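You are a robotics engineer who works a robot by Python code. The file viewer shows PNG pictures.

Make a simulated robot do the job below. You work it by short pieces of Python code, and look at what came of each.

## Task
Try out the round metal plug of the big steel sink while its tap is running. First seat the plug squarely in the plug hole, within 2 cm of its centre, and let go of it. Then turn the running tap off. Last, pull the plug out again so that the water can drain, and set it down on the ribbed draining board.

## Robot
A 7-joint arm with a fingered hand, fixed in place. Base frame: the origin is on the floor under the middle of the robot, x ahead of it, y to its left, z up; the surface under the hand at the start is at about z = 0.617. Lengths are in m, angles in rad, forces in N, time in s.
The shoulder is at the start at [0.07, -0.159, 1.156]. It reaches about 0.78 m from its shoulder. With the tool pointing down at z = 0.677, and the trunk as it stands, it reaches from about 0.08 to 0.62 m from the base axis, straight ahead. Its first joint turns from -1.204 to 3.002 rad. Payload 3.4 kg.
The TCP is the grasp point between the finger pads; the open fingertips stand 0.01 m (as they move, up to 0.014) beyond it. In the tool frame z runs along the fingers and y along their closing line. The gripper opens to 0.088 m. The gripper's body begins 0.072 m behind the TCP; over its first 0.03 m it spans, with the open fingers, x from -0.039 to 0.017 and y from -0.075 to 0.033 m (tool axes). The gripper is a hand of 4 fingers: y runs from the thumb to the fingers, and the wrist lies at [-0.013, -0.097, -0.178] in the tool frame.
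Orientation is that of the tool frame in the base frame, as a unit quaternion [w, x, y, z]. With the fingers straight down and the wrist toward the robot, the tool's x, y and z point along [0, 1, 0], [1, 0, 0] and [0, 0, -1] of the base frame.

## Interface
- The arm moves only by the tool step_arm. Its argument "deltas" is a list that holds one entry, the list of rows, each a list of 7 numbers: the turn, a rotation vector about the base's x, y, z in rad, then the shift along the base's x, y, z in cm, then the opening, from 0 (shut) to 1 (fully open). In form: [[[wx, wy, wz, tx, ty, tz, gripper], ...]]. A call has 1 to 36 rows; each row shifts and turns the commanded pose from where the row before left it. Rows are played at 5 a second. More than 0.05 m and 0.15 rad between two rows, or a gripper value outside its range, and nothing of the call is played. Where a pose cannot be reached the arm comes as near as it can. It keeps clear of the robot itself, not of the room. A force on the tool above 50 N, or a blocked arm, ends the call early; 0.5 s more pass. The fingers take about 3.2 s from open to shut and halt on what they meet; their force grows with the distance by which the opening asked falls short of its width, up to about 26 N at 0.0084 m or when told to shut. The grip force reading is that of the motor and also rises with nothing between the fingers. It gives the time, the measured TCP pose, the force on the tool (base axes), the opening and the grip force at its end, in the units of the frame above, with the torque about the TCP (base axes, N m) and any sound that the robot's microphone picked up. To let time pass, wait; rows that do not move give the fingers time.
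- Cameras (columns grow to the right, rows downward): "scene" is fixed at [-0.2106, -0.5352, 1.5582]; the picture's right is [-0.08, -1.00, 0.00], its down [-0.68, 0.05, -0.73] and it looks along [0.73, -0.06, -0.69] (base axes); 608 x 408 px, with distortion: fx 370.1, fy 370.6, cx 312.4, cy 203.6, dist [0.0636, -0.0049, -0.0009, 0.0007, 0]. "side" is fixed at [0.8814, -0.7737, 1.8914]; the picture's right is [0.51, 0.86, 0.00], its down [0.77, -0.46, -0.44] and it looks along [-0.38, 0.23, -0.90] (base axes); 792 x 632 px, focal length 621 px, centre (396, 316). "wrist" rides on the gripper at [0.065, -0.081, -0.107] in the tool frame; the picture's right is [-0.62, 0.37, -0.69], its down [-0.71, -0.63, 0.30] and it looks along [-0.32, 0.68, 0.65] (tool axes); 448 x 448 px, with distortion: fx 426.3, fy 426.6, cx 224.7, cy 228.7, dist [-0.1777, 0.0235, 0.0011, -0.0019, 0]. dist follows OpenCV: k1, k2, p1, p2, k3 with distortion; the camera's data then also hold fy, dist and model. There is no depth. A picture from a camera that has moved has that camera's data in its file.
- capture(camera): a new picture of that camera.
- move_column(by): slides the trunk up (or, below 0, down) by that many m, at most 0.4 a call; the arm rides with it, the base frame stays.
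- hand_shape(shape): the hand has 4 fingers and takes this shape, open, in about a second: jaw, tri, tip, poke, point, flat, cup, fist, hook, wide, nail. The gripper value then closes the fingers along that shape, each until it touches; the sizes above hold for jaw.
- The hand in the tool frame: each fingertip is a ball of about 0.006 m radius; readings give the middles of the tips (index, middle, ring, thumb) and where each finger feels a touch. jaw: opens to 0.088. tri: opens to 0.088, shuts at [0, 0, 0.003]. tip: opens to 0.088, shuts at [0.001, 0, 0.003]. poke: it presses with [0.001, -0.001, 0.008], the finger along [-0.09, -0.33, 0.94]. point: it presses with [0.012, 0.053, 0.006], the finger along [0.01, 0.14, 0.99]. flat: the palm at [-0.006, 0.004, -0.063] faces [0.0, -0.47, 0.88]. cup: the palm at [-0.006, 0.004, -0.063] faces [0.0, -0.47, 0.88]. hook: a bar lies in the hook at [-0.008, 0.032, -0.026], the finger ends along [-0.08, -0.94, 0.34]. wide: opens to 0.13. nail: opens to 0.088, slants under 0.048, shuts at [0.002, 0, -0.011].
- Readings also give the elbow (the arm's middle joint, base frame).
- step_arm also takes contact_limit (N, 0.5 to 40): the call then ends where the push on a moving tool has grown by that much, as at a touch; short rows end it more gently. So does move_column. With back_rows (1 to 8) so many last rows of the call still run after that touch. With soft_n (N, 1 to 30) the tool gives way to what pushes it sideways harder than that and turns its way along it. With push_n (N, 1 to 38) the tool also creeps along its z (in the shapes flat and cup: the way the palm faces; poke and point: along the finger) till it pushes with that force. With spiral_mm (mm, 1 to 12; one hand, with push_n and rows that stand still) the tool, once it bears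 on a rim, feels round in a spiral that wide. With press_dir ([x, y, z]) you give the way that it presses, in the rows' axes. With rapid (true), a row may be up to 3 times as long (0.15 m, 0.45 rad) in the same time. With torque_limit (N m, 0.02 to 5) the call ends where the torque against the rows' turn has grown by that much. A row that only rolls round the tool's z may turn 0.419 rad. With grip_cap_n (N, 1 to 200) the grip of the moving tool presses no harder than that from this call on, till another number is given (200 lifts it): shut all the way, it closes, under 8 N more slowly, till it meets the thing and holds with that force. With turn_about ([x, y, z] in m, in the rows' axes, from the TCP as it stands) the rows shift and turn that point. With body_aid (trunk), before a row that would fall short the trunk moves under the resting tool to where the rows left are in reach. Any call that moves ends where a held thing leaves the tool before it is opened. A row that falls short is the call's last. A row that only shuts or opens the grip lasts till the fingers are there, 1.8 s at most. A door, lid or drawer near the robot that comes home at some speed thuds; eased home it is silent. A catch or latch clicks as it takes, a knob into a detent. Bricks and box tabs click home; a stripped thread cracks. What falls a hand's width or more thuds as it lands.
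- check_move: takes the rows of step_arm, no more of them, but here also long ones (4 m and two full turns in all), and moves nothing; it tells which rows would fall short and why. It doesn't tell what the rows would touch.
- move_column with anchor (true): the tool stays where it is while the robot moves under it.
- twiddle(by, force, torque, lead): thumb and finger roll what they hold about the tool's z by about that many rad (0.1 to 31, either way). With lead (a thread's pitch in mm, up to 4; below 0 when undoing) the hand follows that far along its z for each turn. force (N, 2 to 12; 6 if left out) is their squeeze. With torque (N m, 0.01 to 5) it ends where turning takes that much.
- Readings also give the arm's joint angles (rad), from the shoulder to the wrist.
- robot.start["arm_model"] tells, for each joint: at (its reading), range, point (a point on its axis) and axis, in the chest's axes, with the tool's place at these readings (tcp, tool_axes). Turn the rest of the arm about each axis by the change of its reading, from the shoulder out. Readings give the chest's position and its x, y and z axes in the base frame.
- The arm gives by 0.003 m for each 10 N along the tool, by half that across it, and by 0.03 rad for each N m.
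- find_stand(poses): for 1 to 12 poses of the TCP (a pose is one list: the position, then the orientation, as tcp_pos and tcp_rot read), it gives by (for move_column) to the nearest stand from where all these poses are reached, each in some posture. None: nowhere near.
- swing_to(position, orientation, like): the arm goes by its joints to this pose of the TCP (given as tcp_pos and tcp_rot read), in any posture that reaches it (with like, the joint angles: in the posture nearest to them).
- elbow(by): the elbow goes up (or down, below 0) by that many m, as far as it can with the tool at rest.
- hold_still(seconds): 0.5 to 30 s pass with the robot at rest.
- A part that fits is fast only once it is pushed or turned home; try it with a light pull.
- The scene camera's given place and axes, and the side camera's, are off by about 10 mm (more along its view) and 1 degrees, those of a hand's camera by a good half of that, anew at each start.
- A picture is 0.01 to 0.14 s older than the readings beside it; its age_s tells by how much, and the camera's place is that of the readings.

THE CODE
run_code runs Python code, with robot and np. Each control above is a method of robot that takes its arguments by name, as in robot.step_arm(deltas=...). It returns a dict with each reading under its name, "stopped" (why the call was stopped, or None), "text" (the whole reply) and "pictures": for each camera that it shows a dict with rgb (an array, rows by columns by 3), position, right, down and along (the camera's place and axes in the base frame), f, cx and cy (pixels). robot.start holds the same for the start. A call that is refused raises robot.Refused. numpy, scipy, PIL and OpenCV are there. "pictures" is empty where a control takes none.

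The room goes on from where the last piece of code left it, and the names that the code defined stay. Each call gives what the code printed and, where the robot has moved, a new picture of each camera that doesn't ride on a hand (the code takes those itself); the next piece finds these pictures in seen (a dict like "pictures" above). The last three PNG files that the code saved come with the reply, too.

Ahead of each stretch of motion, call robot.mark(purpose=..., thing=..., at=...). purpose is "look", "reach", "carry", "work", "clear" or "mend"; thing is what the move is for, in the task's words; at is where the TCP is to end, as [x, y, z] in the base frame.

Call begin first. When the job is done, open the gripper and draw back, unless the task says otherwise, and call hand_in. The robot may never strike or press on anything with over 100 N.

Request:
begin()

```text
The code runs in /workdir/runs/start0.
time_s: 0.0
tcp_pos: [0.3199, -0.4468, 1.2728]
tcp_rot: [0.0, 0.708, 0.706, 0.0]
force: [-0.5, 0.6, -0.8]
ft_torque: [0.01, -0.02, 0.0]
grip_width: 0.0875
grasp_force: 0.0
shape: jaw
fingertips: [[0.0045, 0.049, 0.0025], [-0.0089, 0.0508, 0.0031], [-0.0234, 0.05, -0.0003], [0.0003, -0.0506, 0.0015]]
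joint angles: [2.632, -0.065, -1.606, 1.555, -1.986, 1.634, 1.628]
elbow: [0.2058, -0.1674, 1.4039]
trunk travel left (down, up): [-0.778, 0.062]
chest position: [0.0002, -0.0023, 1.1563]
chest axes: [[1.0, 0.0, -0.0001], [0.0, 1.0, 0.0014], [0.0001, -0.0014, 1.0]]
at 0 s; pictures: scene, side
```

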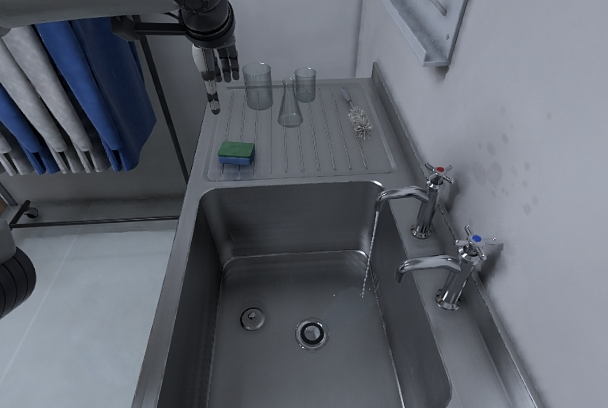

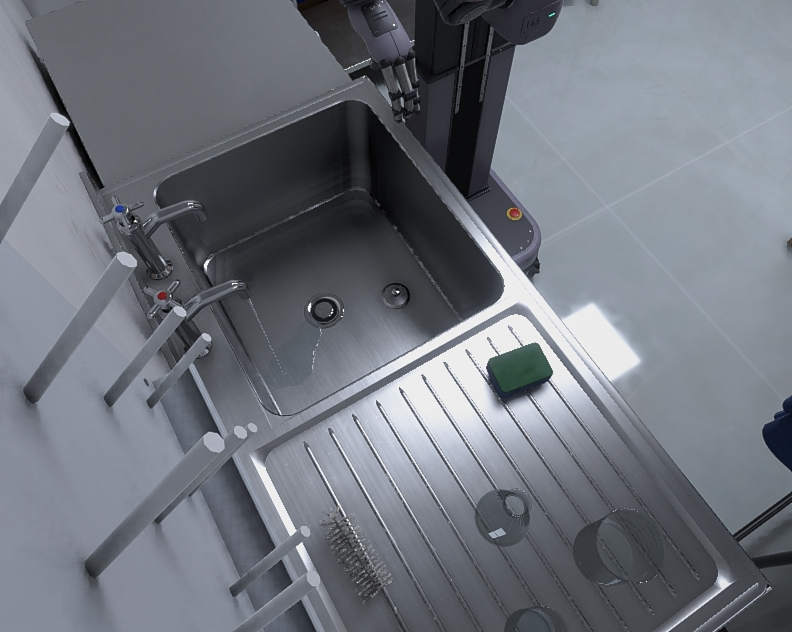

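```python
import numpy as np, cv2
from PIL import Image
S=robot.start
print(S.keys())
for k,v in S.items():
    if k not in('pictures',): print(k,v)
for k,p in S['pictures'].items():
    print(k,{a:b for a,b in p.items() if a!='rgb'})
def crop(p,box,sc,name):
    im=Image.fromarray(p['rgb']).crop(box); im=im.resize((im.width*sc,im.height*sc),Image.BICUBIC); im.save(name)
P=S['pictures']
crop(P['scene'],(220,280,350,370),8,'a.png')
crop(P['side'],(290,260,430,345),8,'b.png')
w=robot.capture(camera='wrist')
print(w.keys())
Image.fromarray(w['pictures']['wrist']['rgb']).resize((896,896),Image.BICUBIC).save('c.png')
print({a:b for a,b in w['pictures']['wrist'].items() if a!='rgb'})
```

```text
dict_keys(['stopped', 'text', 'time_s', 'tcp_pos', 'tcp_rot', 'force', 'ft_torque', 'grip_width', 'grasp_force', 'shape', 'fingertips', 'joint angles', 'elbow', 'trunk travel left (down, up)', 'chest position', 'chest axes', 'pictures', 'arm_model'])
stopped None
text time_s: 0.0
tcp_pos: [0.3199, -0.4468, 1.2728]
tcp_rot: [0.0, 0.708, 0.706, 0.0]
force: [-0.5, 0.6, -0.8]
ft_torque: [0.01, -0.02, 0.0]
grip_width: 0.0875
grasp_force: 0.0
shape: jaw
fingertips: [[0.0045, 0.049, 0.0025], [-0.0089, 0.0508, 0.0031], [-0.0234, 0.05, -0.0003], [0.0003, -0.0506, 0.0015]]
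joint angles: [2.632, -0.065, -1.606, 1.555, -1.986, 1.634, 1.628]
elbow: [0.2058, -0.1674, 1.4039]
trunk travel left (down, up): [-0.778, 0.062]
chest position: [0.0002, -0.0023, 1.1563]
chest axes: [[1.0, 0.0, -0.0001], [0.0, 1.0, 0.0014], [0.0001, -0.0014, 1.0]]
time_s 0.0
tcp_pos [0.3199, -0.4468, 1.2728]
tcp_rot [0.0, 0.708, 0.706, 0.0]
force [-0.5, 0.6, -0.8]
ft_torque [0.01, -0.02, 0.0]
grip_width 0.0875
grasp_force 0.0
shape jaw
fingertips [[0.0045, 0.049, 0.0025], [-0.0089, 0.0508, 0.0031], [-0.0234, 0.05, -0.0003], [0.0003, -0.0506, 0.0015]]
joint angles [2.632, -0.065, -1.606, 1.555, -1.986, 1.634, 1.628]
elbow [0.2058, -0.1674, 1.4039]
trunk travel left (down, up) [-0.778, 0.062]
chest position [0.0002, -0.0023, 1.1563]
chest axes [[1.0, 0.0, -0.0001], [0.0, 1.0, 0.0014], [0.0001, -0.0014, 1.0]]
arm_model {'at': [2.63283, -0.06405, -1.60588, 1.55561, -1.98618, 1.63415, 1.62909], 'range': [[-1.15192, 2.96706], [-0.40143, 2.56563], [-2.56563, 2.56563], [0.03491, 2.51327], [-2.86234, 2.86234], [-2.00713, 2.00713], [-3.00197, 3.00197]], 'point': [[0.0698, -0.0906, 0.0004], [0.0698, -0.1572, 0.0005], [0.1106, -0.1517, 0.0736], [0.2058, -0.1674, 0.2464], [0.2204, -0.2583, 0.2794], [0.222, -0.4563, 0.2968], [0.2551, -0.4564, 0.2529]], 'axis': [[0.0, -1.0, 0.0014], [0.8734, -0.0007, -0.487], [0.486, 0.0653, 0.8715], [0.874, -0.0356, -0.4847], [0.008, -0.9961, 0.0875], [0.7973, 0.0592, 0.6006], [0.6018, -0.0018, -0.7987]], 'slides': [False, False, False, False, False, False, False], 'tcp': [0.3189, -0.4441, 0.119], 'tool_axes': [[0.0004, 1.0, -0.002], [1.0, -0.0004, -0.0001], [-0.0001, -0.002, -1.0]]}
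scene {'position': array([-0.2106, -0.5352,  1.5582]), 'right': array([-0.0779, -0.997 ,  0.    ]), 'down': array([-0.6829,  0.0533, -0.7285]), 'along': array([ 0.7263, -0.0567, -0.685 ]), 'f': 370.1, 'cx': 312.4, 'cy': 203.6, 'fy': 370.6, 'dist': array([ 0.0636, -0.0049, -0.0009,  0.0007,  0.    ]), 'model': 'radial', 'age_s': 0.077}
wrist {'position': array([ 0.2379, -0.3807,  1.3798]), 'right': array([ 0.3683, -0.6204,  0.6925]), 'down': array([-0.6299, -0.7143, -0.3049]), 'along': array([ 0.6839, -0.3239, -0.6539]), 'f': 426.3, 'cx': 224.7, 'cy': 228.7, 'fy': 426.6, 'dist': array([-0.1777,  0.0235,  0.0011, -0.0019,  0.    ]), 'model': 'radial', 'age_s': 0.025}
side {'position': array([ 0.8814, -0.7737,  1.8914]), 'right': array([0.5127, 0.8585, 0.    ]), 'down': array([ 0.7702, -0.46  , -0.4419]), 'along': array([-0.3794,  0.2266, -0.897 ]), 'f': 621.4, 'cx': 396.0, 'cy': 316.0, 'age_s': 0.102}
dict_keys(['stopped', 'text', 'taken', 'pictures'])
{'position': array([ 0.2379, -0.3807,  1.3798]), 'right': array([ 0.3683, -0.6204,  0.6925]), 'down': array([-0.6299, -0.7143, -0.3049]), 'along': array([ 0.6839, -0.3239, -0.6539]), 'f': 426.3, 'cx': 224.7, 'cy': 228.7, 'fy': 426.6, 'dist': array([-0.1777,  0.0235,  0.0011, -0.0019,  0.    ]), 'model': 'radial', 'age_s': 0.025}
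at 0 s; pictures: a.png, b.png, c.png
```

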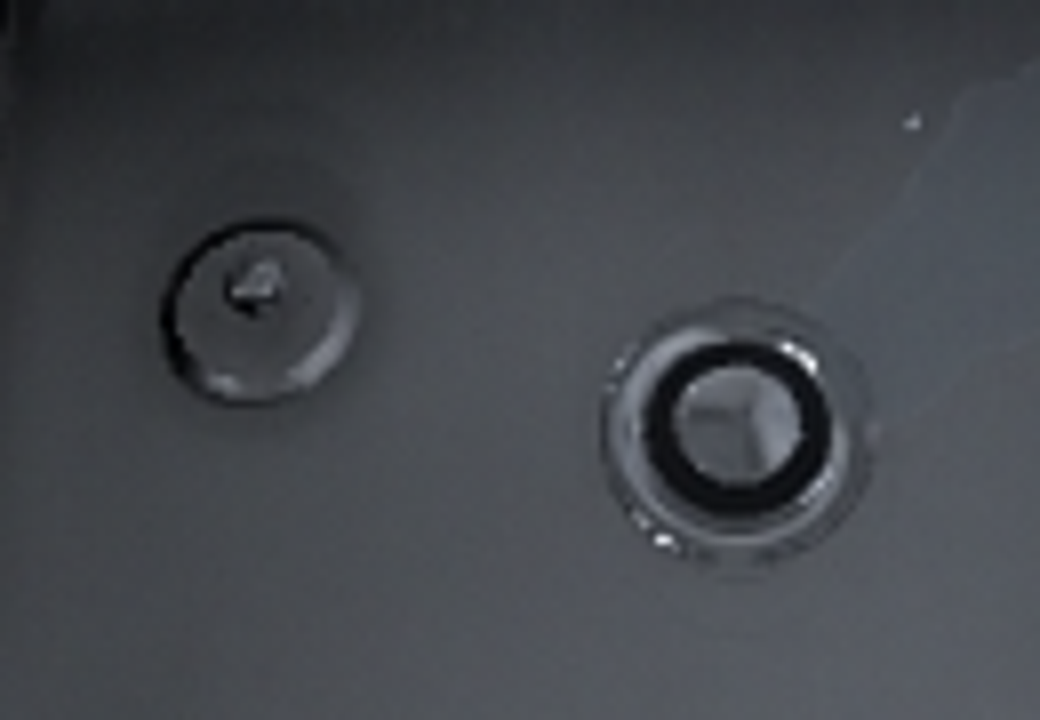

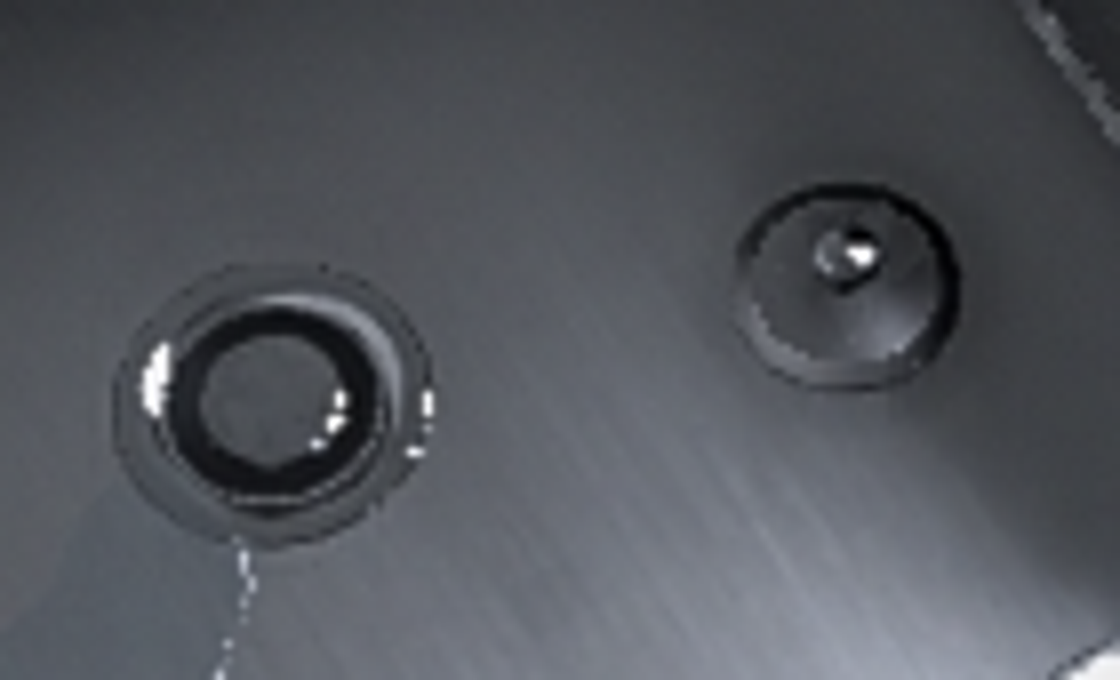

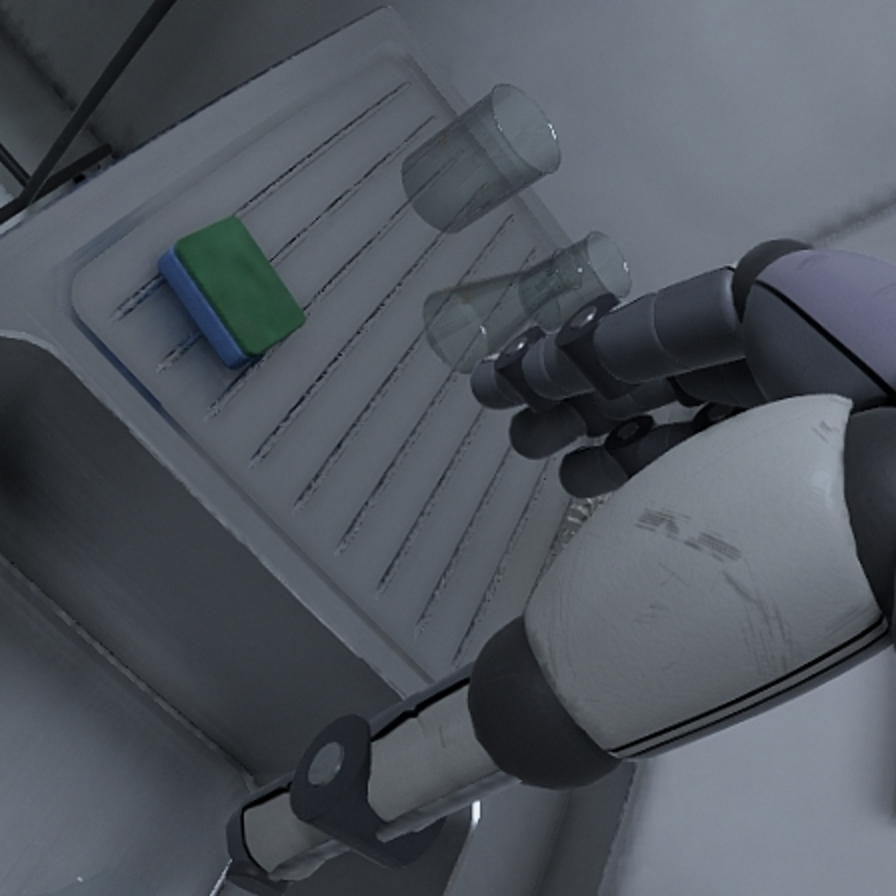

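```python
from scipy.spatial.transform import Rotation as Rot
np.set_printoptions(precision=4,suppress=True)
def K(p): return np.array([[p['f'],0,p['cx']],[0,p.get('fy',p['f']),p['cy']],[0,0,1.]])
def D(p): return np.array(p.get('dist',np.zeros(5)),float)
def ray(p,uv):
    n=cv2.undistortPoints(np.array([[uv]],float),K(p),D(p))[0,0]
    d=p['right']*n[0]+p['down']*n[1]+p['along']
    return np.array(p['position']),d/np.linalg.norm(d)
def proj(p,X):
    X=np.atleast_2d(np.array(X,float))-p['position']
    C=np.stack([X@p['right'],X@p['down'],X@p['along']],1)
    return cv2.projectPoints(C,np.zeros(3),np.zeros(3),K(p),D(p))[0][:,0]
def tri(*obs):
    A=np.zeros((3,3));b=np.zeros(3);rs=[]
    for p,uv in obs:
        o,d=ray(p,uv);M=np.eye(3)-np.outer(d,d);A+=M;b+=M@o;rs.append((o,d))
    X=np.linalg.solve(A,b)
    return X,[round(float(np.linalg.norm(np.cross(X-o,d))),4) for o,d in rs]
def onz(p,uv,z):
    o,d=ray(p,uv);return o+d*(z-o[2])/d[2]
sc,sd,w0=P['scene'],P['side'],P['wrist']
def cp(box,s,u,v): return (box[0]+u/s-0.5,box[1]+v/s-0.5)
A=(220,280);B=(290,260)
print('knob',tri((sc,cp(A,8,256,283)),(sd,cp(B,8,846,254))))
print('plug',tri((sc,cp(A,8,261,312)),(sd,cp(B,8,847,286))))
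print('hole',tri((sc,cp(A,8,738,430)),(sd,cp(B,8,272,404))))
crop(sc,(360,145,520,325),6,'a.png')
crop(sd,(85,180,265,380),5,'b.png')
```

```text
knob (array([ 0.3124, -0.4252,  0.6722]), [0.0101, 0.0101])
plug (array([ 0.3126, -0.4249,  0.6535]), [0.0102, 0.0102])
hole (array([ 0.2613, -0.5809,  0.6488]), [0.0107, 0.0107])
at 0 s; pictures: a.png, b.png
```

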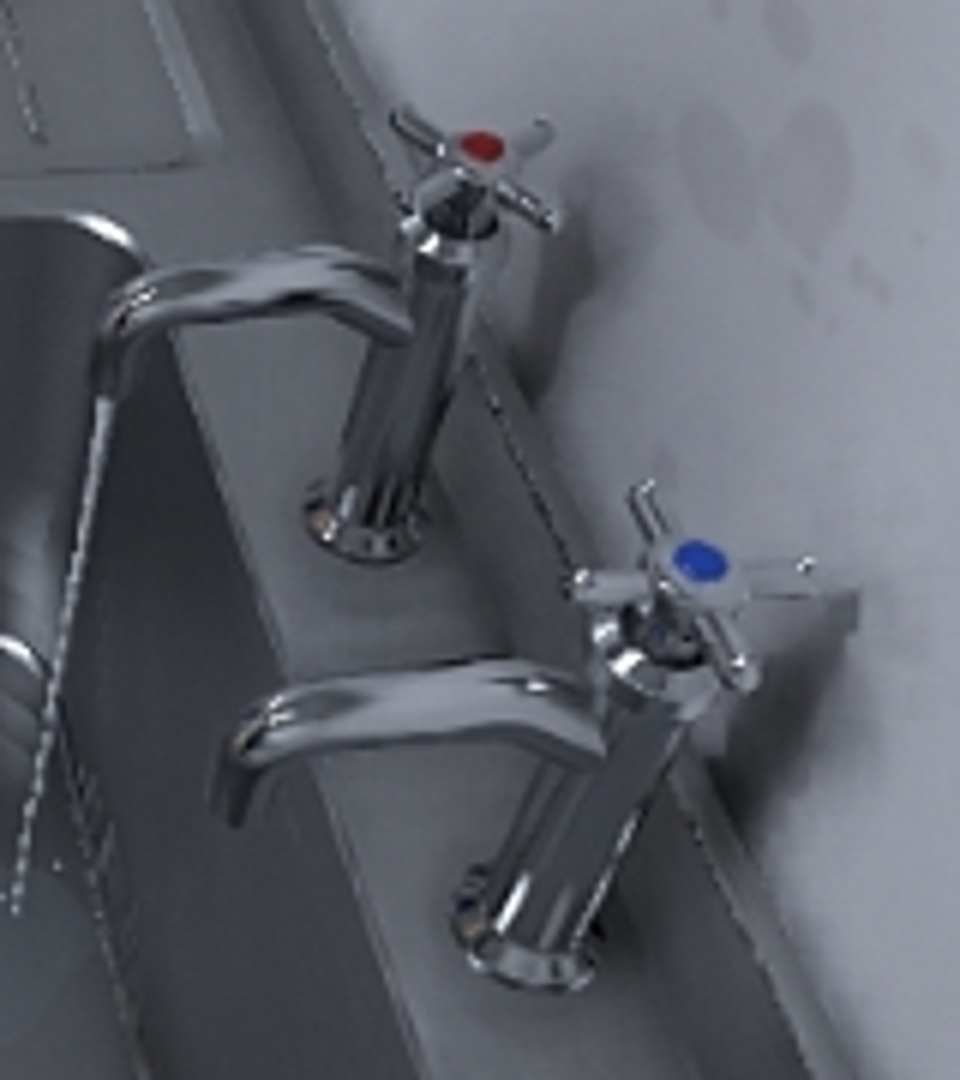

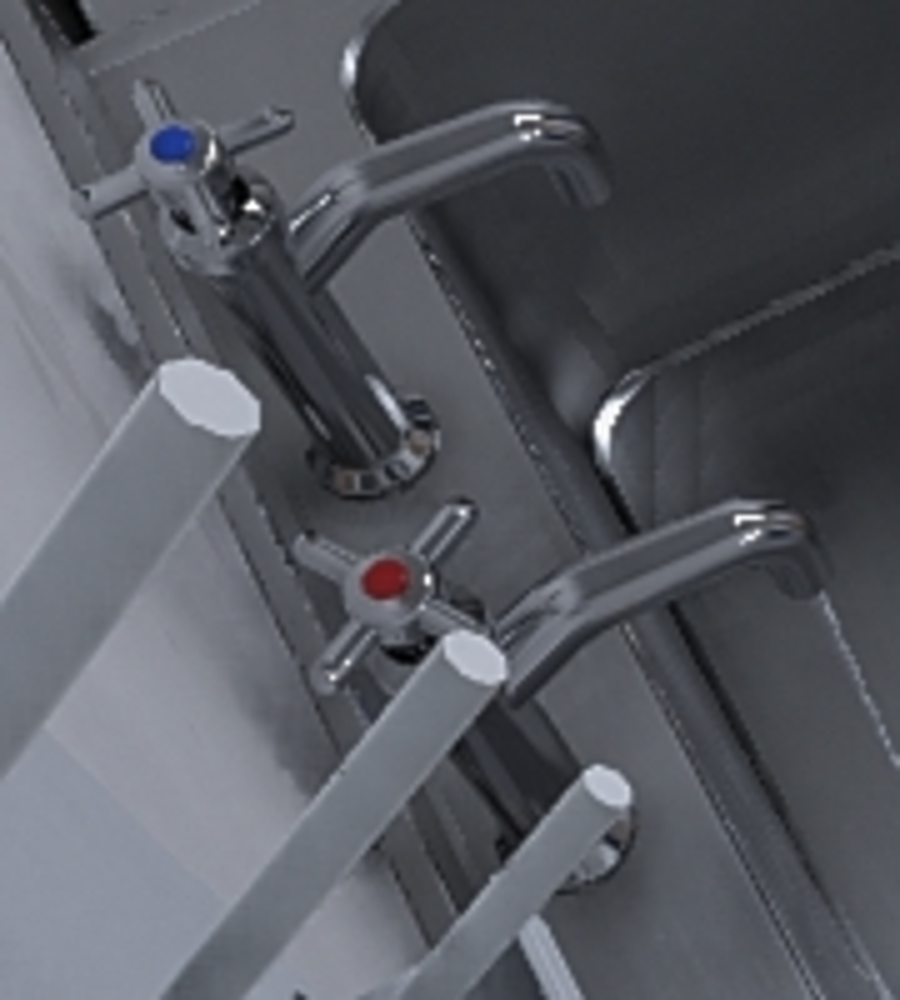

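```python
A=(360,145);B=(85,180)
print('red',tri((sc,cp(A,6,482,146)),(sd,cp(B,5,385,578))))
print('blue',tri((sc,cp(A,6,699,561)),(sd,cp(B,5,171,144))))
def pose(r):
    q=r['tcp_rot'];return np.array(r['tcp_pos']),Rot.from_quat([q[1],q[2],q[3],q[0]])
p0,R0=pose(S)
tips=p0+R0.apply(S['fingertips'])
print(tips)
for c in(sc,sd,w0):print(proj(c,tips))
from PIL import ImageDraw
def cropm(p,box,s,name,pts=[],gain=1):
    im=Image.fromarray(np.clip(p['rgb'].astype(float)*gain,0,255).astype(np.uint8)).crop(box); im=im.resize((im.width*s,im.height*s),Image.BICUBIC)
    d=ImageDraw.Draw(im)
    for u,v in pts:
        x=(u+.5-box[0])*s;y=(v+.5-box[1])*s
        d.ellipse((x-3,y-3,x+3,y+3),outline=(255,0,0))
    im.save(name)
cropm(sc,(180,30,280,130),9,'a.png',proj(sc,tips),1.7)
cropm(sd,(360,45,450,135),10,'b.png',proj(sd,tips),1.7)
```

```text
red (array([ 0.3508, -0.8393,  1.1045]), [0.0079, 0.0079])
blue (array([ 0.172 , -0.8401,  1.1013]), [0.0081, 0.0081])
[[ 0.3689 -0.4424  1.2703]
 [ 0.3707 -0.4558  1.2697]
 [ 0.3698 -0.4703  1.2731]
 [ 0.2693 -0.4464  1.2713]]
[[228.5846  93.0859]
 [236.9819  92.6859]
 [245.577   90.7084]
 [225.5586 124.8546]]
[[412.2641 111.0533]
 [404.324  116.1423]
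 [394.5962 118.1065]
 [372.3732  65.3223]]
[[249.9044 216.8525]
 [268.5004 236.9153]
 [292.6358 258.9077]
 [143.3146 442.8501]]
at 0 s; pictures: a.png, b.png
```

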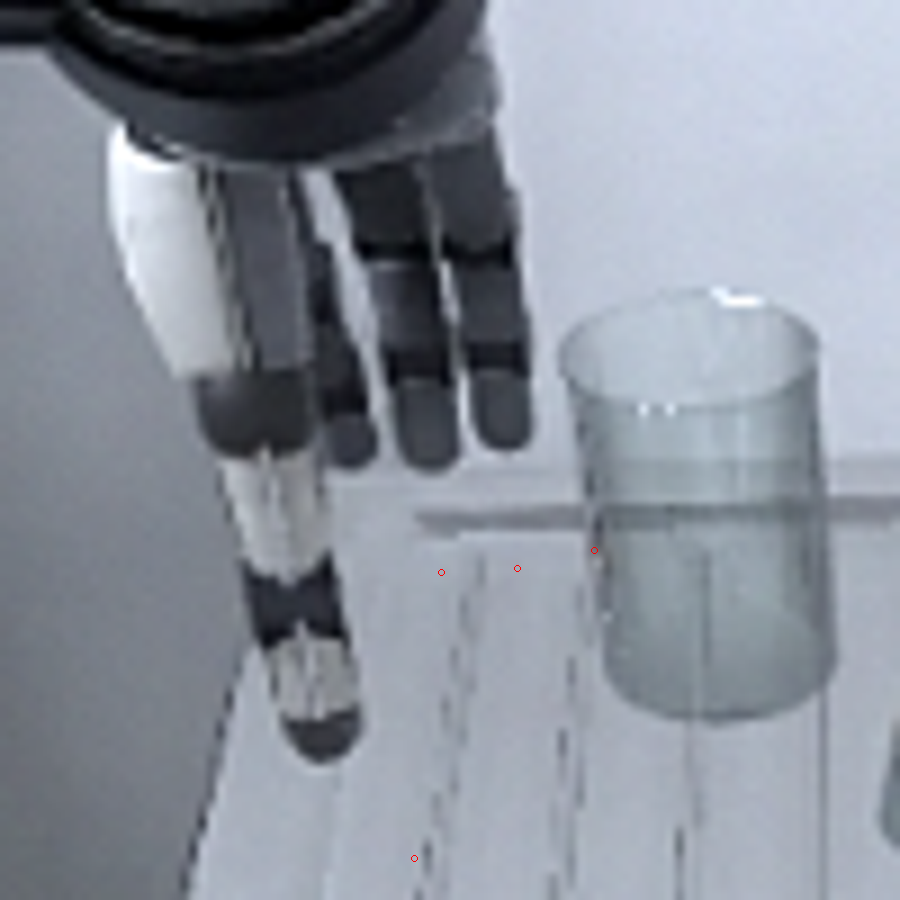

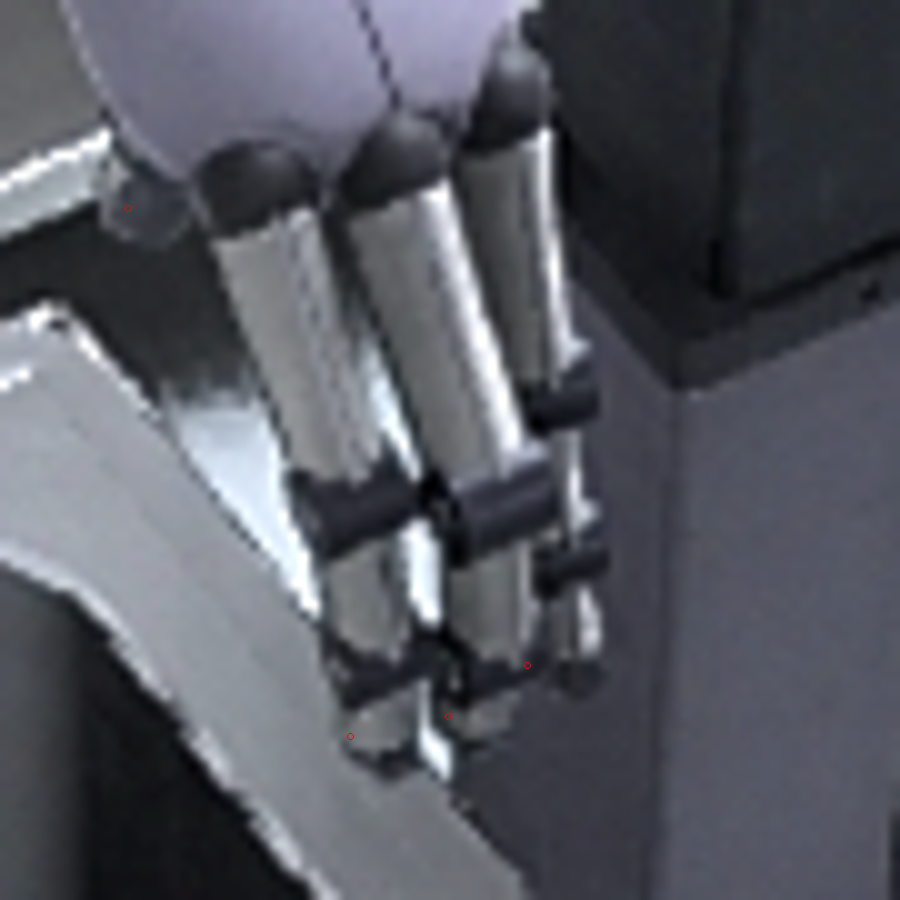

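```python
cropm(sc,(190,55,410,200),6,'a.png',[],1.3)
cropm(sd,(280,300,580,480),4,'b.png',[],1)
cropm(sd,(440,440,792,632),4,'c.png',[],1.3)
```

```text
at 0 s; pictures: a.png, b.png, c.png
```

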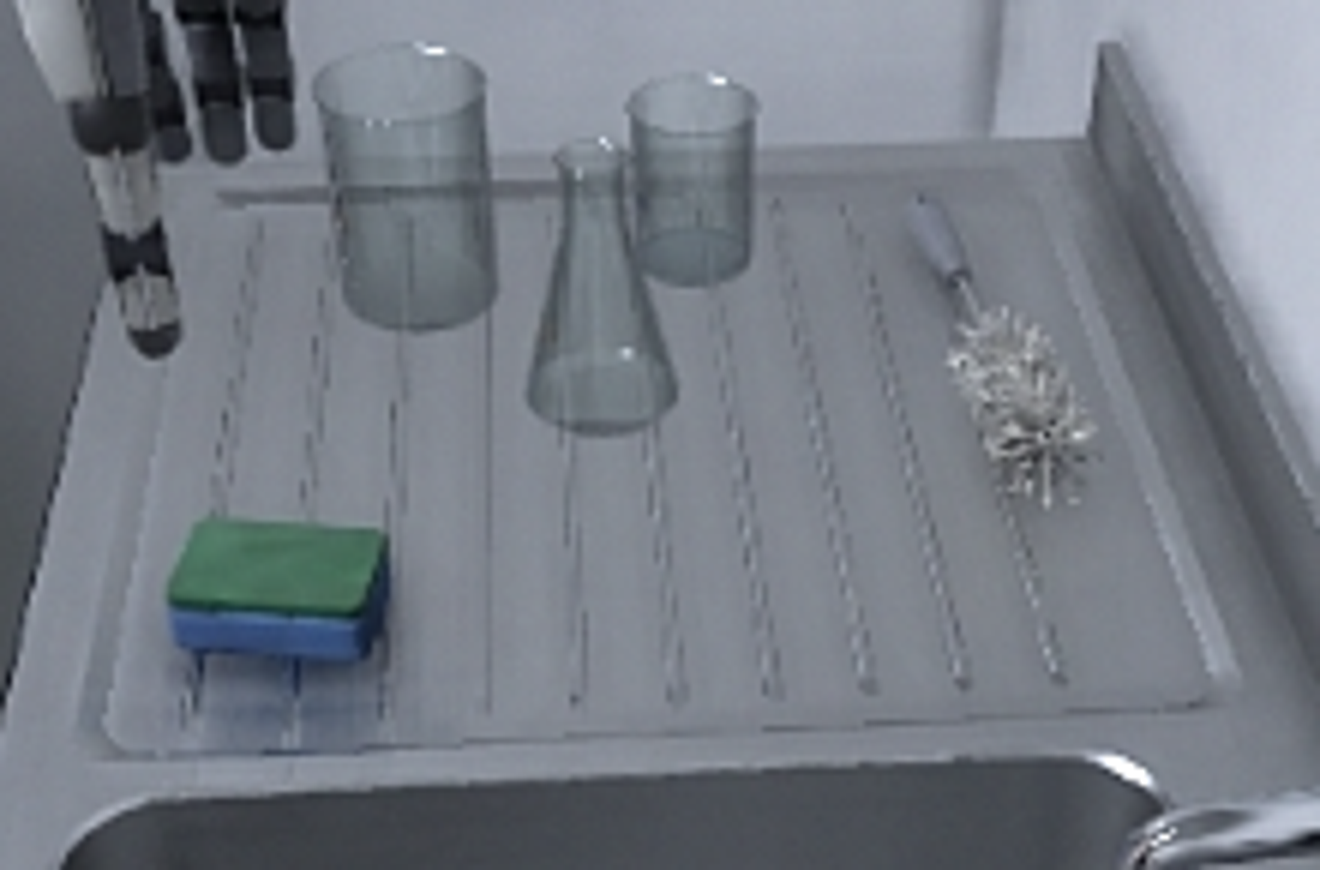

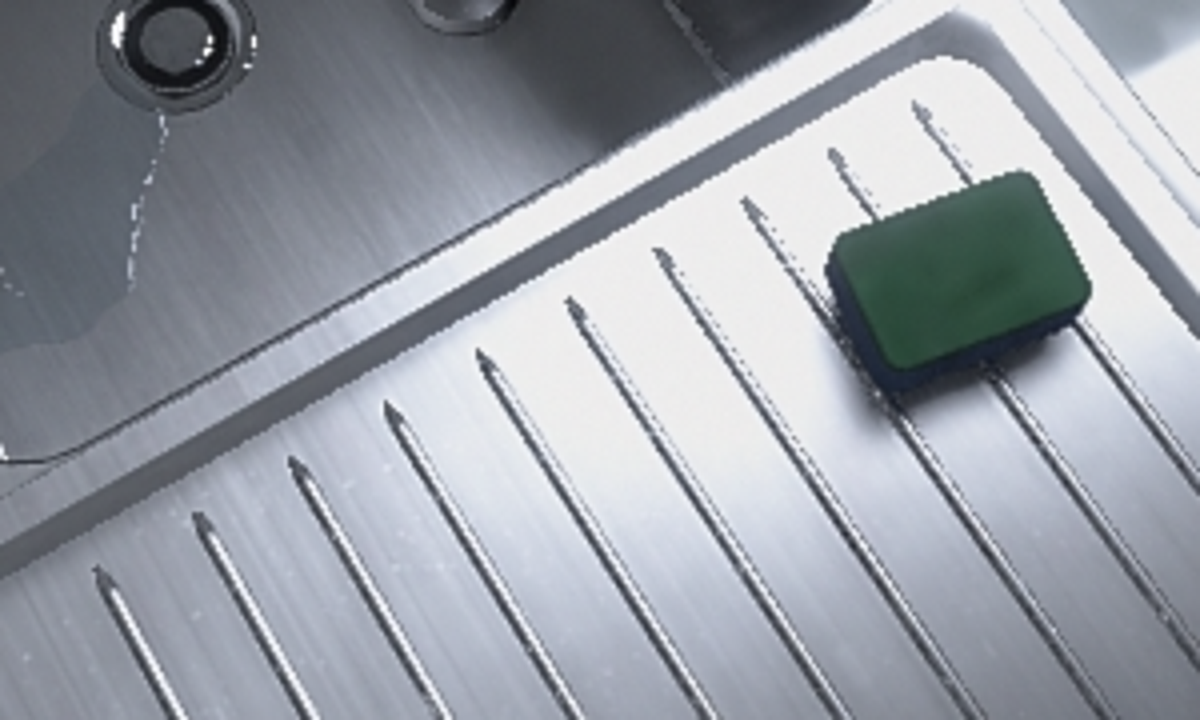

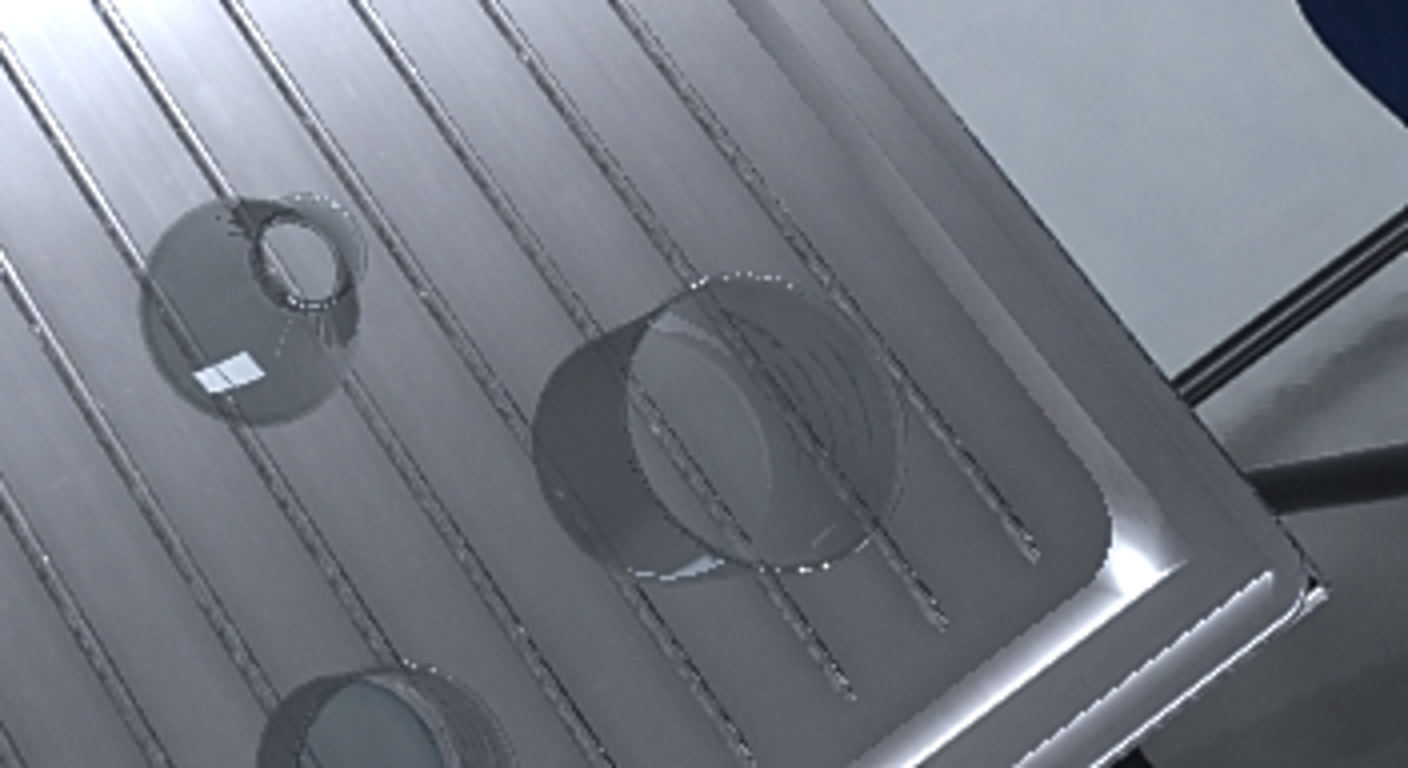

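```python
from scipy.optimize import least_squares
def corr(p,x):
    q=dict(p);M=np.stack([p['right'],p['down'],p['along']],1)
    q['position']=np.array(p['position'])+M@x[:3]
    M2=M@Rot.from_rotvec(x[3:6]).as_matrix()
    q['right'],q['down'],q['along']=M2.T
    return q
OBS=[] # (camname, pic, pointname, uv, sigma)
KN={}
def add(cam,pic,box,s,d,sig=0.7):
    for k,(u,v) in d.items(): OBS.append((cam,pic,k,cp(box,s,u,v),sig))
for i in range(4):KN['t%d'%i]=tips[i]
add('scene',sc,(180,30),9,dict(t0=(348,440),t1=(429,440),t2=(503,420),t3=(322,728)),1)
add('side',sd,(360,45),10,dict(t0=(572,665),t1=(480,715),t2=(388,742),t3=(148,205)),1.2)
add('wrist',w0,(0,0),2,dict(t0=(497,383),t1=(537,432),t2=(587,472)),4)
add('scene',sc,(190,55),6,dict(r1=(188,728),r3=(385,716),r5=(578,706),r6=(677,702),r7=(773,698),r8=(868,694),r9=(963,690),r10=(1060,686),f1=(262,218),f3=(408,215),sp=(280,567),bk=(400,83),fl=(590,153)))
add('side',sd,(280,300),4,dict(r1=(914,100),r2=(830,148),r3=(743,197),r4=(656,247),r5=(568,297),r6=(478,348),r7=(386,401),r8=(291,456),r9=(195,511),r10=(97,566),sp=(960,270)))
add('side',sd,(440,440),4,dict(f1=(1038,562),f2=(946,630),f3=(853,699),bk=(768,421),fl=(310,251)))
add('wrist',w0,(0,0),2,dict(r1=(113,320),r2=(158,371),r3=(205,420),r4=(250,467),r5=(294,511),r6=(336,555),r7=(377,596),r8=(416,635),f1=(411,84),f2=(436,117),sp=(240,286),bk=(526,130)),1)
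add('scene',sc,(220,280),8,dict(knob=(256,283),plug=(261,312),hole=(738,430)),.4)
add('side',sd,(290,260),8,dict(knob=(846,254),plug=(847,286),hole=(272,404)),.4)
add('scene',sc,(360,145),6,dict(red=(482,146),blue=(699,561)),.3)
add('side',sd,(85,180),5,dict(red=(385,578),blue=(171,144)),.3)
CN=['scene','side','wrist']
def BA(extra=None,verbose=True):
    names=sorted({o[2] for o in OBS if o[2] not in KN})
    X0=[tri(*[(o[1],o[3]) for o in OBS if o[2]==n])[0] for n in names]
    def f(x):
        pts=dict(KN);pts.update({n:x[18+3*i:21+3*i] for i,n in enumerate(names)})
        r=[]
        for cam,pic,k,uv,sg in OBS:
            i=CN.index(cam)
            r+=list((proj(corr(pic,x[6*i:6*i+6]),pts[k])[0]-uv)/sg)
        for i,m in enumerate((1,1,.6)):
            r+=list(x[6*i:6*i+6]/(m*np.array([.008,.008,.015,.015,.015,.015])))
        if extra:r+=list(extra(pts))
        return np.array(r)
    s=least_squares(f,np.r_[np.zeros(18),np.ravel(X0)],x_scale=0.01)
    x=s.x;cov=np.linalg.inv(s.jac.T@s.jac);sg=np.sqrt(np.diag(cov))
    pts={n:x[18+3*i:21+3*i] for i,n in enumerate(names)}
    if verbose:
        print('cost',s.cost,len(s.fun)-len(x));print(x[:18].reshape(3,6))
        for i,n in enumerate(names):print(n,pts[n],sg[18+3*i:21+3*i])
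        for j,o in enumerate(OBS):
            if np.abs(s.fun[2*j:2*j+2]).max()>2:print('res',o[0],o[2],s.fun[2*j:2*j+2]*o[4])
    return {c:x[6*i:6*i+6] for i,c in enumerate(CN)},pts
def ex(p): return [(p['r1'][2]-p['r10'][2])/.002,(p['r3'][2]-p['r8'][2])/.002,(p['r1'][2]-p['f1'][2])/.004,(p['r3'][2]-p['f3'][2])/.004]
CX,PT=BA(ex)
```

```text
cost 10.915643964547398 65
[[ 0.0093  0.0112 -0.0016 -0.0177  0.0094  0.0012]
 [-0.0056 -0.0041  0.0154  0.0012  0.0008  0.0033]
 [ 0.0001  0.0083  0.0017 -0.0109  0.0026 -0.0046]]
bk [ 0.9485 -0.4654  1.0252] [0.0069 0.0035 0.0043]
blue [ 0.1522 -0.8448  1.0883] [0.0031 0.0043 0.0029]
f1 [ 1.0476 -0.3687  0.9016] [0.0085 0.0045 0.0056]
f2 [ 1.0476 -0.4121  0.9009] [0.0085 0.0044 0.0062]
f3 [ 1.0473 -0.4558  0.9009] [0.0084 0.0043 0.0058]
fl [ 0.8293 -0.5645  1.0411] [0.0054 0.0032 0.0041]
hole [ 0.2409 -0.5871  0.626 ] [0.0033 0.0035 0.0083]
knob [ 0.2939 -0.4303  0.649 ] [0.0031 0.0031 0.008 ]
plug [ 0.294  -0.43    0.6299] [0.0031 0.0032 0.0083]
r1 [ 0.5706 -0.3666  0.9025] [0.0034 0.0026 0.0047]
r10 [ 0.5699 -0.7655  0.902 ] [0.0036 0.0042 0.0048]
r2 [ 0.5701 -0.4105  0.9017] [0.0034 0.0025 0.0049]
r3 [ 0.5701 -0.4553  0.9025] [0.0033 0.0024 0.0047]
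r4 [ 0.5701 -0.4996  0.9019] [0.0033 0.0024 0.0049]
r5 [ 0.5704 -0.5434  0.9031] [0.0033 0.0025 0.0047]
r6 [ 0.5701 -0.5878  0.903 ] [0.0033 0.0028 0.0047]
r7 [ 0.5703 -0.6323  0.9031] [0.0034 0.003  0.0047]
r8 [ 0.5705 -0.677   0.9027] [0.0035 0.0034 0.0047]
r9 [ 0.5703 -0.7211  0.9016] [0.0036 0.0038 0.005 ]
red [ 0.3306 -0.8452  1.0883] [0.0024 0.0042 0.0027]
sp [ 0.651  -0.4061  0.9288] [0.004  0.0026 0.0045]
at 0 s; pictures: none, as the robot has not moved
```

```python
def ex2(p): return ex(p)+[(p['hole'][2]-0.620)/.004]
CX,PT=BA(ex2,False)
for k in('hole','knob','plug','red','blue','r1','r10'):print(k,PT[k])
SC,SD=corr(sc,CX['scene']),corr(sd,CX['side'])
zr=0.91
for uv in[(200,200),(180,290),(160,400),(215,189),(290,184),(370,181),(400,240),(450,380)]:print('rim sc',uv,onz(SC,uv,zr))
for uv in[(165,180),(260,136),(345,101),(380,118),(440,192),(500,270),(490,305),(400,355),(290,414),(255,392),(160,205)]:print('rim sd',uv,onz(SD,uv,zr))
# plug dims
B=(290,260)
for n,a,b,z in[('plug',(733,286),(961,286),.627),('knob',(813,254),(880,254),.645),('holeout',(110,404),(435,404),.62),('dark',(167,402),(378,402),.62),('inner',(203,402),(347,402),.62)]:
    print(n,np.linalg.norm(onz(SD,cp(B,8,*a),z)-onz(SD,cp(B,8,*b),z)))
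# cross tips
A=(360,145);B=(85,180)
for a,b in[((552,222),(298,542)),((408,200),(466,508)),((548,125),(325,685))]:
    print('arm',tri((SC,cp(A,6,*a)),(SD,cp(B,5,*b))))
print('spout tip',tri((SC,cp(A,6,105,398)),(SD,cp(B,5,815,590))),tri((SC,cp(A,6,228,820)),(SD,cp(B,5,595,198))))
print('spout top',tri((SC,cp(A,6,150,285)),(SD,cp(B,5,760,520))))
print('base',tri((SC,cp(A,6,367,520)),(SD,cp(B,5,570,835))),tri((SC,cp(A,6,527,930)),(SD,cp(B,5,373,445))))
cropm(sc,(340,0,520,130),6,'a.png',[],1.2)
cropm(sd,(0,80,360,632),2,'b.png',[],1)
```

```text
hole [ 0.2407 -0.5877  0.6211]
knob [ 0.2941 -0.4299  0.6445]
plug [ 0.2943 -0.4296  0.6252]
red [ 0.3306 -0.8473  1.0872]
blue [ 0.1513 -0.847   1.0871]
r1 [ 0.5721 -0.366   0.9   ]
r10 [ 0.5714 -0.7673  0.8995]
rim sc (200, 200) [ 0.4687 -0.3258  0.91  ]
rim sc (180, 290) [ 0.2099 -0.3209  0.91  ]
rim sc (160, 400) [ 0.0096 -0.3256  0.91  ]
rim sc (215, 189) [ 0.5072 -0.3586  0.91  ]
rim sc (290, 184) [ 0.5118 -0.5518  0.91  ]
rim sc (370, 181) [ 0.5068 -0.7637  0.91  ]
rim sc (400, 240) [ 0.3008 -0.791   0.91  ]
rim sc (450, 380) [ 0.0001 -0.7949  0.91  ]
rim sd (165, 180) [-0.0269 -0.762   0.91  ]
rim sd (260, 136) [-0.0325 -0.5542  0.91  ]
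rim sd (345, 101) [-0.027  -0.3595  0.91  ]
rim sd (380, 118) [ 0.0518 -0.3203  0.91  ]
rim sd (440, 192) [ 0.2752 -0.3167  0.91  ]
rim sd (500, 270) [ 0.4782 -0.3183  0.91  ]
rim sd (490, 305) [ 0.5275 -0.3747  0.91  ]
rim sd (400, 355) [ 0.5271 -0.5599  0.91  ]
rim sd (290, 414) [ 0.5236 -0.7662  0.91  ]
rim sd (255, 392) [ 0.4603 -0.7987  0.91  ]
rim sd (160, 205) [ 0.0245 -0.7926  0.91  ]
plug 0.0653087822429178
knob 0.018977841149265814
holeout 0.09251517658720734
dark 0.06007565698190605
inner 0.04099949623909324
arm (array([ 0.3008, -0.8642,  1.0787]), [0.0013, 0.0013])
arm (array([ 0.315 , -0.8192,  1.0791]), [0.0008, 0.0008])
arm (array([ 0.3487, -0.8769,  1.0794]), [0.0013, 0.0013])
spout tip (array([ 0.3326, -0.737 ,  0.9758]), [0.0, 0.0]) (array([ 0.1508, -0.7364,  0.9765]), [0.0006, 0.0006])
spout top (array([ 0.3331, -0.7447,  1.0305]), [0.0011, 0.0011])
base (array([ 0.331 , -0.848 ,  0.9008]), [0.0012, 0.0012]) (array([ 0.1504, -0.8472,  0.9019]), [0.0002, 0.0002])
at 0 s; pictures: a.png, b.png
```

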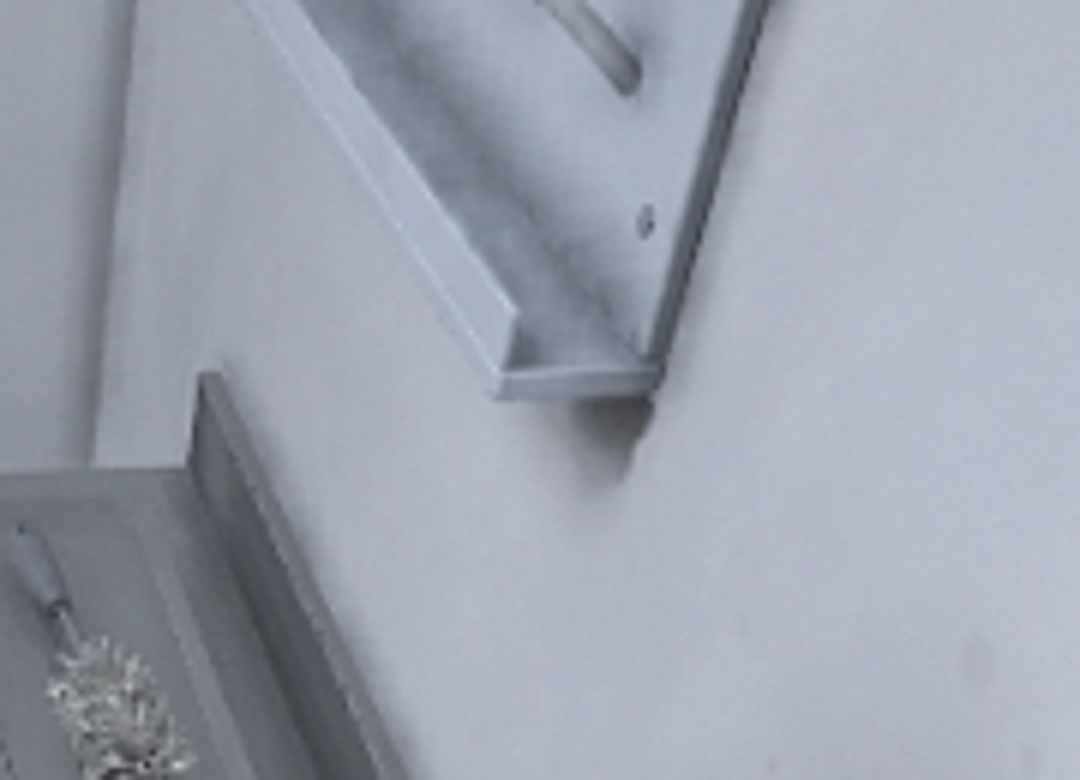

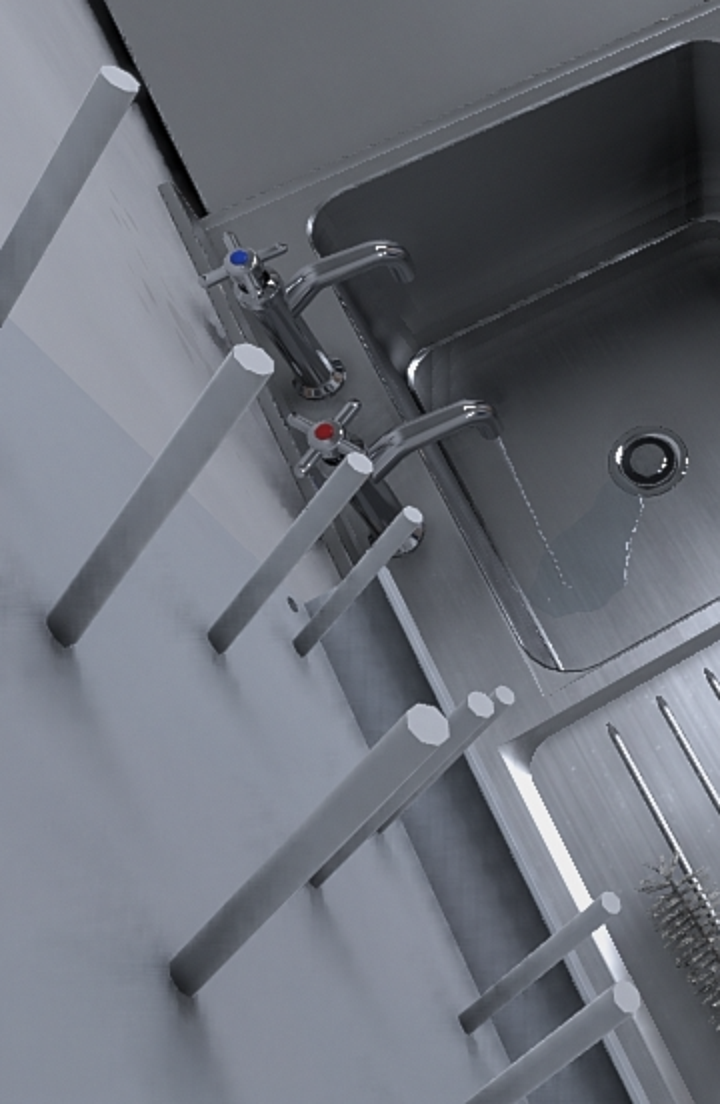

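```python
AM=S['arm_model'];QA=np.array(AM['at']);JP=np.array(AM['point']);JA=np.array(AM['axis']);JR=np.array(AM['range'])
def fk(q,chest=np.array(S['chest position'])):
    R=np.eye(3);t=np.zeros(3);pts=[]
    for i in range(7):
        pts.append(R@JP[i]+t+chest)
        Ri=Rot.from_rotvec(JA[i]/np.linalg.norm(JA[i])*(q[i]-QA[i])).as_matrix()
        t=t+R@(JP[i]-Ri@JP[i]);R=R@Ri
    return R@np.array(AM['tcp'])+t+chest,Rot.from_matrix(R@np.array(AM['tool_axes']).T),np.array(pts)
print(fk(QA)[2],np.linalg.norm(JP[3]-JP[1]),np.linalg.norm(JP[5]-JP[3]))
for e in(0.035,.2,.4,.6):
    q=QA.copy();q[3]=e;pp=fk(q)[2];print(e,np.linalg.norm(pp[5]-pp[1]))
Rdown=Rot.from_matrix(np.array([[0,1,0],[1,0,0],[0,0,-1.]]).T)
def Ry(deg): return Rot.from_euler('z',deg,degrees=True)*Rdown
def rows_from(poses,p,R):
    rows=[]
    for P_,R_,g in poses:
        rows.append([*map(float,(R_*R.inv()).as_rotvec()),*map(float,(np.array(P_)-p)*100),float(g)]);p,R=np.array(P_),R_
    return rows
def lin(p,R,g,p1,R1,g1,n,ease=True):
    out=[];rv=(R1*R.inv()).as_rotvec()
    for i in range(1,n+1):
        s=i/n
        if ease:s=.5*s+.5*(.5-.5*np.cos(np.pi*s))
        out.append((np.array(p)+(np.array(p1)-p)*s,Rot.from_rotvec(rv*s)*R,g+(g1-g)*s))
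    return out
def ik(q,P_,R_,chest=np.array(S['chest position'])):
    q0=np.clip(np.array(q),JR[:,0]+1e-4,JR[:,1]-1e-4)
    def f(x):
        a,b,_=fk(x,chest);return np.r_[(a-P_)*10,(b*R_.inv()).as_rotvec()*2,(x-q0)*.02]
    s=least_squares(f,q0,bounds=(JR[:,0],JR[:,1]));return s.x,np.linalg.norm(s.fun[:3])/10
path=lin(p0,R0,1,[.294,-.43,.73],Ry(20),.6,18)
q=QA
for P_,R_,g in path:
    q,e=ik(q,P_,R_);pp=fk(q)[2];print(P_,q.round(2),round(e,4),pp[3],pp[5])
print(robot.check_move(deltas=[rows_from(path,p0,R0)]))
```

```text
[[ 0.07   -0.0929  1.1567]
 [ 0.07   -0.1595  1.1568]
 [ 0.1108 -0.154   1.2299]
 [ 0.206  -0.1697  1.4027]
 [ 0.2206 -0.2606  1.4357]
 [ 0.2222 -0.4586  1.4531]
 [ 0.2553 -0.4587  1.4092]] 0.2811882821171608 0.29371041860989544
0.035 0.572971075789526
0.2 0.574898607557039
0.4 0.5719953091074605
0.6 0.5633795968285054
[ 0.3191 -0.4463  1.2557] [ 2.62 -0.07 -1.59  1.62 -1.97  1.6   1.58] 0.0 [ 0.2098 -0.1681  1.4006] [ 0.2223 -0.4597  1.4334]
[ 0.3181 -0.4456  1.2345] [ 2.61 -0.07 -1.57  1.69 -1.96  1.57  1.51] 0.0 [ 0.2134 -0.1671  1.3986] [ 0.2215 -0.4603  1.4122]
[ 0.3169 -0.4448  1.2094] [ 2.59 -0.07 -1.55  1.76 -1.94  1.53  1.44] 0.0 [ 0.2175 -0.1676  1.396 ] [ 0.2205 -0.4611  1.3872]
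[ 0.3155 -0.444   1.1807] [ 2.57 -0.06 -1.51  1.83 -1.92  1.48  1.36] 0.0 [ 0.2223 -0.1704  1.3929] [ 0.2195 -0.462   1.3585]
[ 0.314  -0.443   1.1489] [ 2.55 -0.04 -1.48  1.91 -1.88  1.44  1.26] 0.0 [ 0.2276 -0.1762  1.3891] [ 0.2183 -0.463   1.3267]
[ 0.3123 -0.4419  1.1145] [ 2.53 -0.01 -1.43  1.97 -1.84  1.38  1.16] 0.0 [ 0.2336 -0.1856  1.384 ] [ 0.2172 -0.4641  1.2923]
[ 0.3106 -0.4408  1.078 ] [ 2.5   0.04 -1.38  2.02 -1.79  1.33  1.05] 0.0 [ 0.24   -0.1989  1.3773] [ 0.216  -0.4652  1.2557]
[ 0.3088 -0.4396  1.04  ] [ 2.47  0.11 -1.32  2.06 -1.73  1.28  0.93] 0.0 [ 0.2468 -0.216   1.368 ] [ 0.2148 -0.4663  1.2178]
[ 0.307  -0.4384  1.0014] [ 2.43  0.18 -1.25  2.07 -1.66  1.24  0.81] 0.0 [ 0.2536 -0.236   1.3555] [ 0.2137 -0.4675  1.1792]
[ 0.3051 -0.4372  0.9628] [ 2.38  0.26 -1.18  2.07 -1.59  1.2   0.7 ] 0.0 [ 0.2598 -0.2578  1.3395] [ 0.2126 -0.4686  1.1405]
[ 0.3033 -0.436   0.9248] [ 2.32  0.35 -1.1   2.05 -1.53  1.16  0.59] 0.0 [ 0.265  -0.2796  1.32  ] [ 0.2116 -0.4697  1.1026]
[ 0.3016 -0.4349  0.8883] [ 2.25  0.44 -1.02  2.02 -1.48  1.13  0.5 ] 0.0 [ 0.2685 -0.3     1.2979] [ 0.2106 -0.4707  1.0661]
[ 0.2999 -0.4338  0.8539] [ 2.17  0.52 -0.94  1.97 -1.43  1.11  0.42] 0.0 [ 0.2703 -0.318   1.2745] [ 0.2098 -0.4717  1.0316]
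[ 0.2984 -0.4328  0.8221] [ 2.09  0.59 -0.86  1.91 -1.4   1.08  0.36] 0.0 [ 0.2704 -0.3329  1.2509] [ 0.2091 -0.4726  0.9998]
[ 0.297  -0.432   0.7934] [ 2.01  0.65 -0.77  1.85 -1.37  1.06  0.31] 0.0 [ 0.2691 -0.3447  1.2282] [ 0.2085 -0.4733  0.9712]
[ 0.2958 -0.4312  0.7683] [ 1.93  0.7  -0.69  1.79 -1.36  1.05  0.28] 0.0 [ 0.2672 -0.3535  1.2074] [ 0.208  -0.474   0.9461]
[ 0.2948 -0.4305  0.7471] [ 1.85  0.74 -0.62  1.73 -1.35  1.03  0.26] 0.0 [ 0.265  -0.3596  1.189 ] [ 0.2076 -0.4745  0.9249]
[ 0.294 -0.43   0.73 ] [ 1.78  0.76 -0.56  1.68 -1.34  1.02  0.24] 0.0 [ 0.2629 -0.3634  1.1737] [ 0.2072 -0.475   0.9078]
{'stopped': None, 'text': 'every row is in reach\nfingertips at the last pose, as now bent (base frame): [[0.338, -0.408, 0.729], [0.343, -0.421, 0.728], [0.348, -0.434, 0.731], [0.247, -0.447, 0.73]]', 'every row is in reach': '', 'fingertips at the last pose, as now bent (base frame)': [[0.338, -0.408, 0.729], [0.343, -0.421, 0.728], [0.348, -0.434, 0.731], [0.247, -0.447, 0.73]], 'pictures': {}}
at 0 s; pictures: scene, side
```

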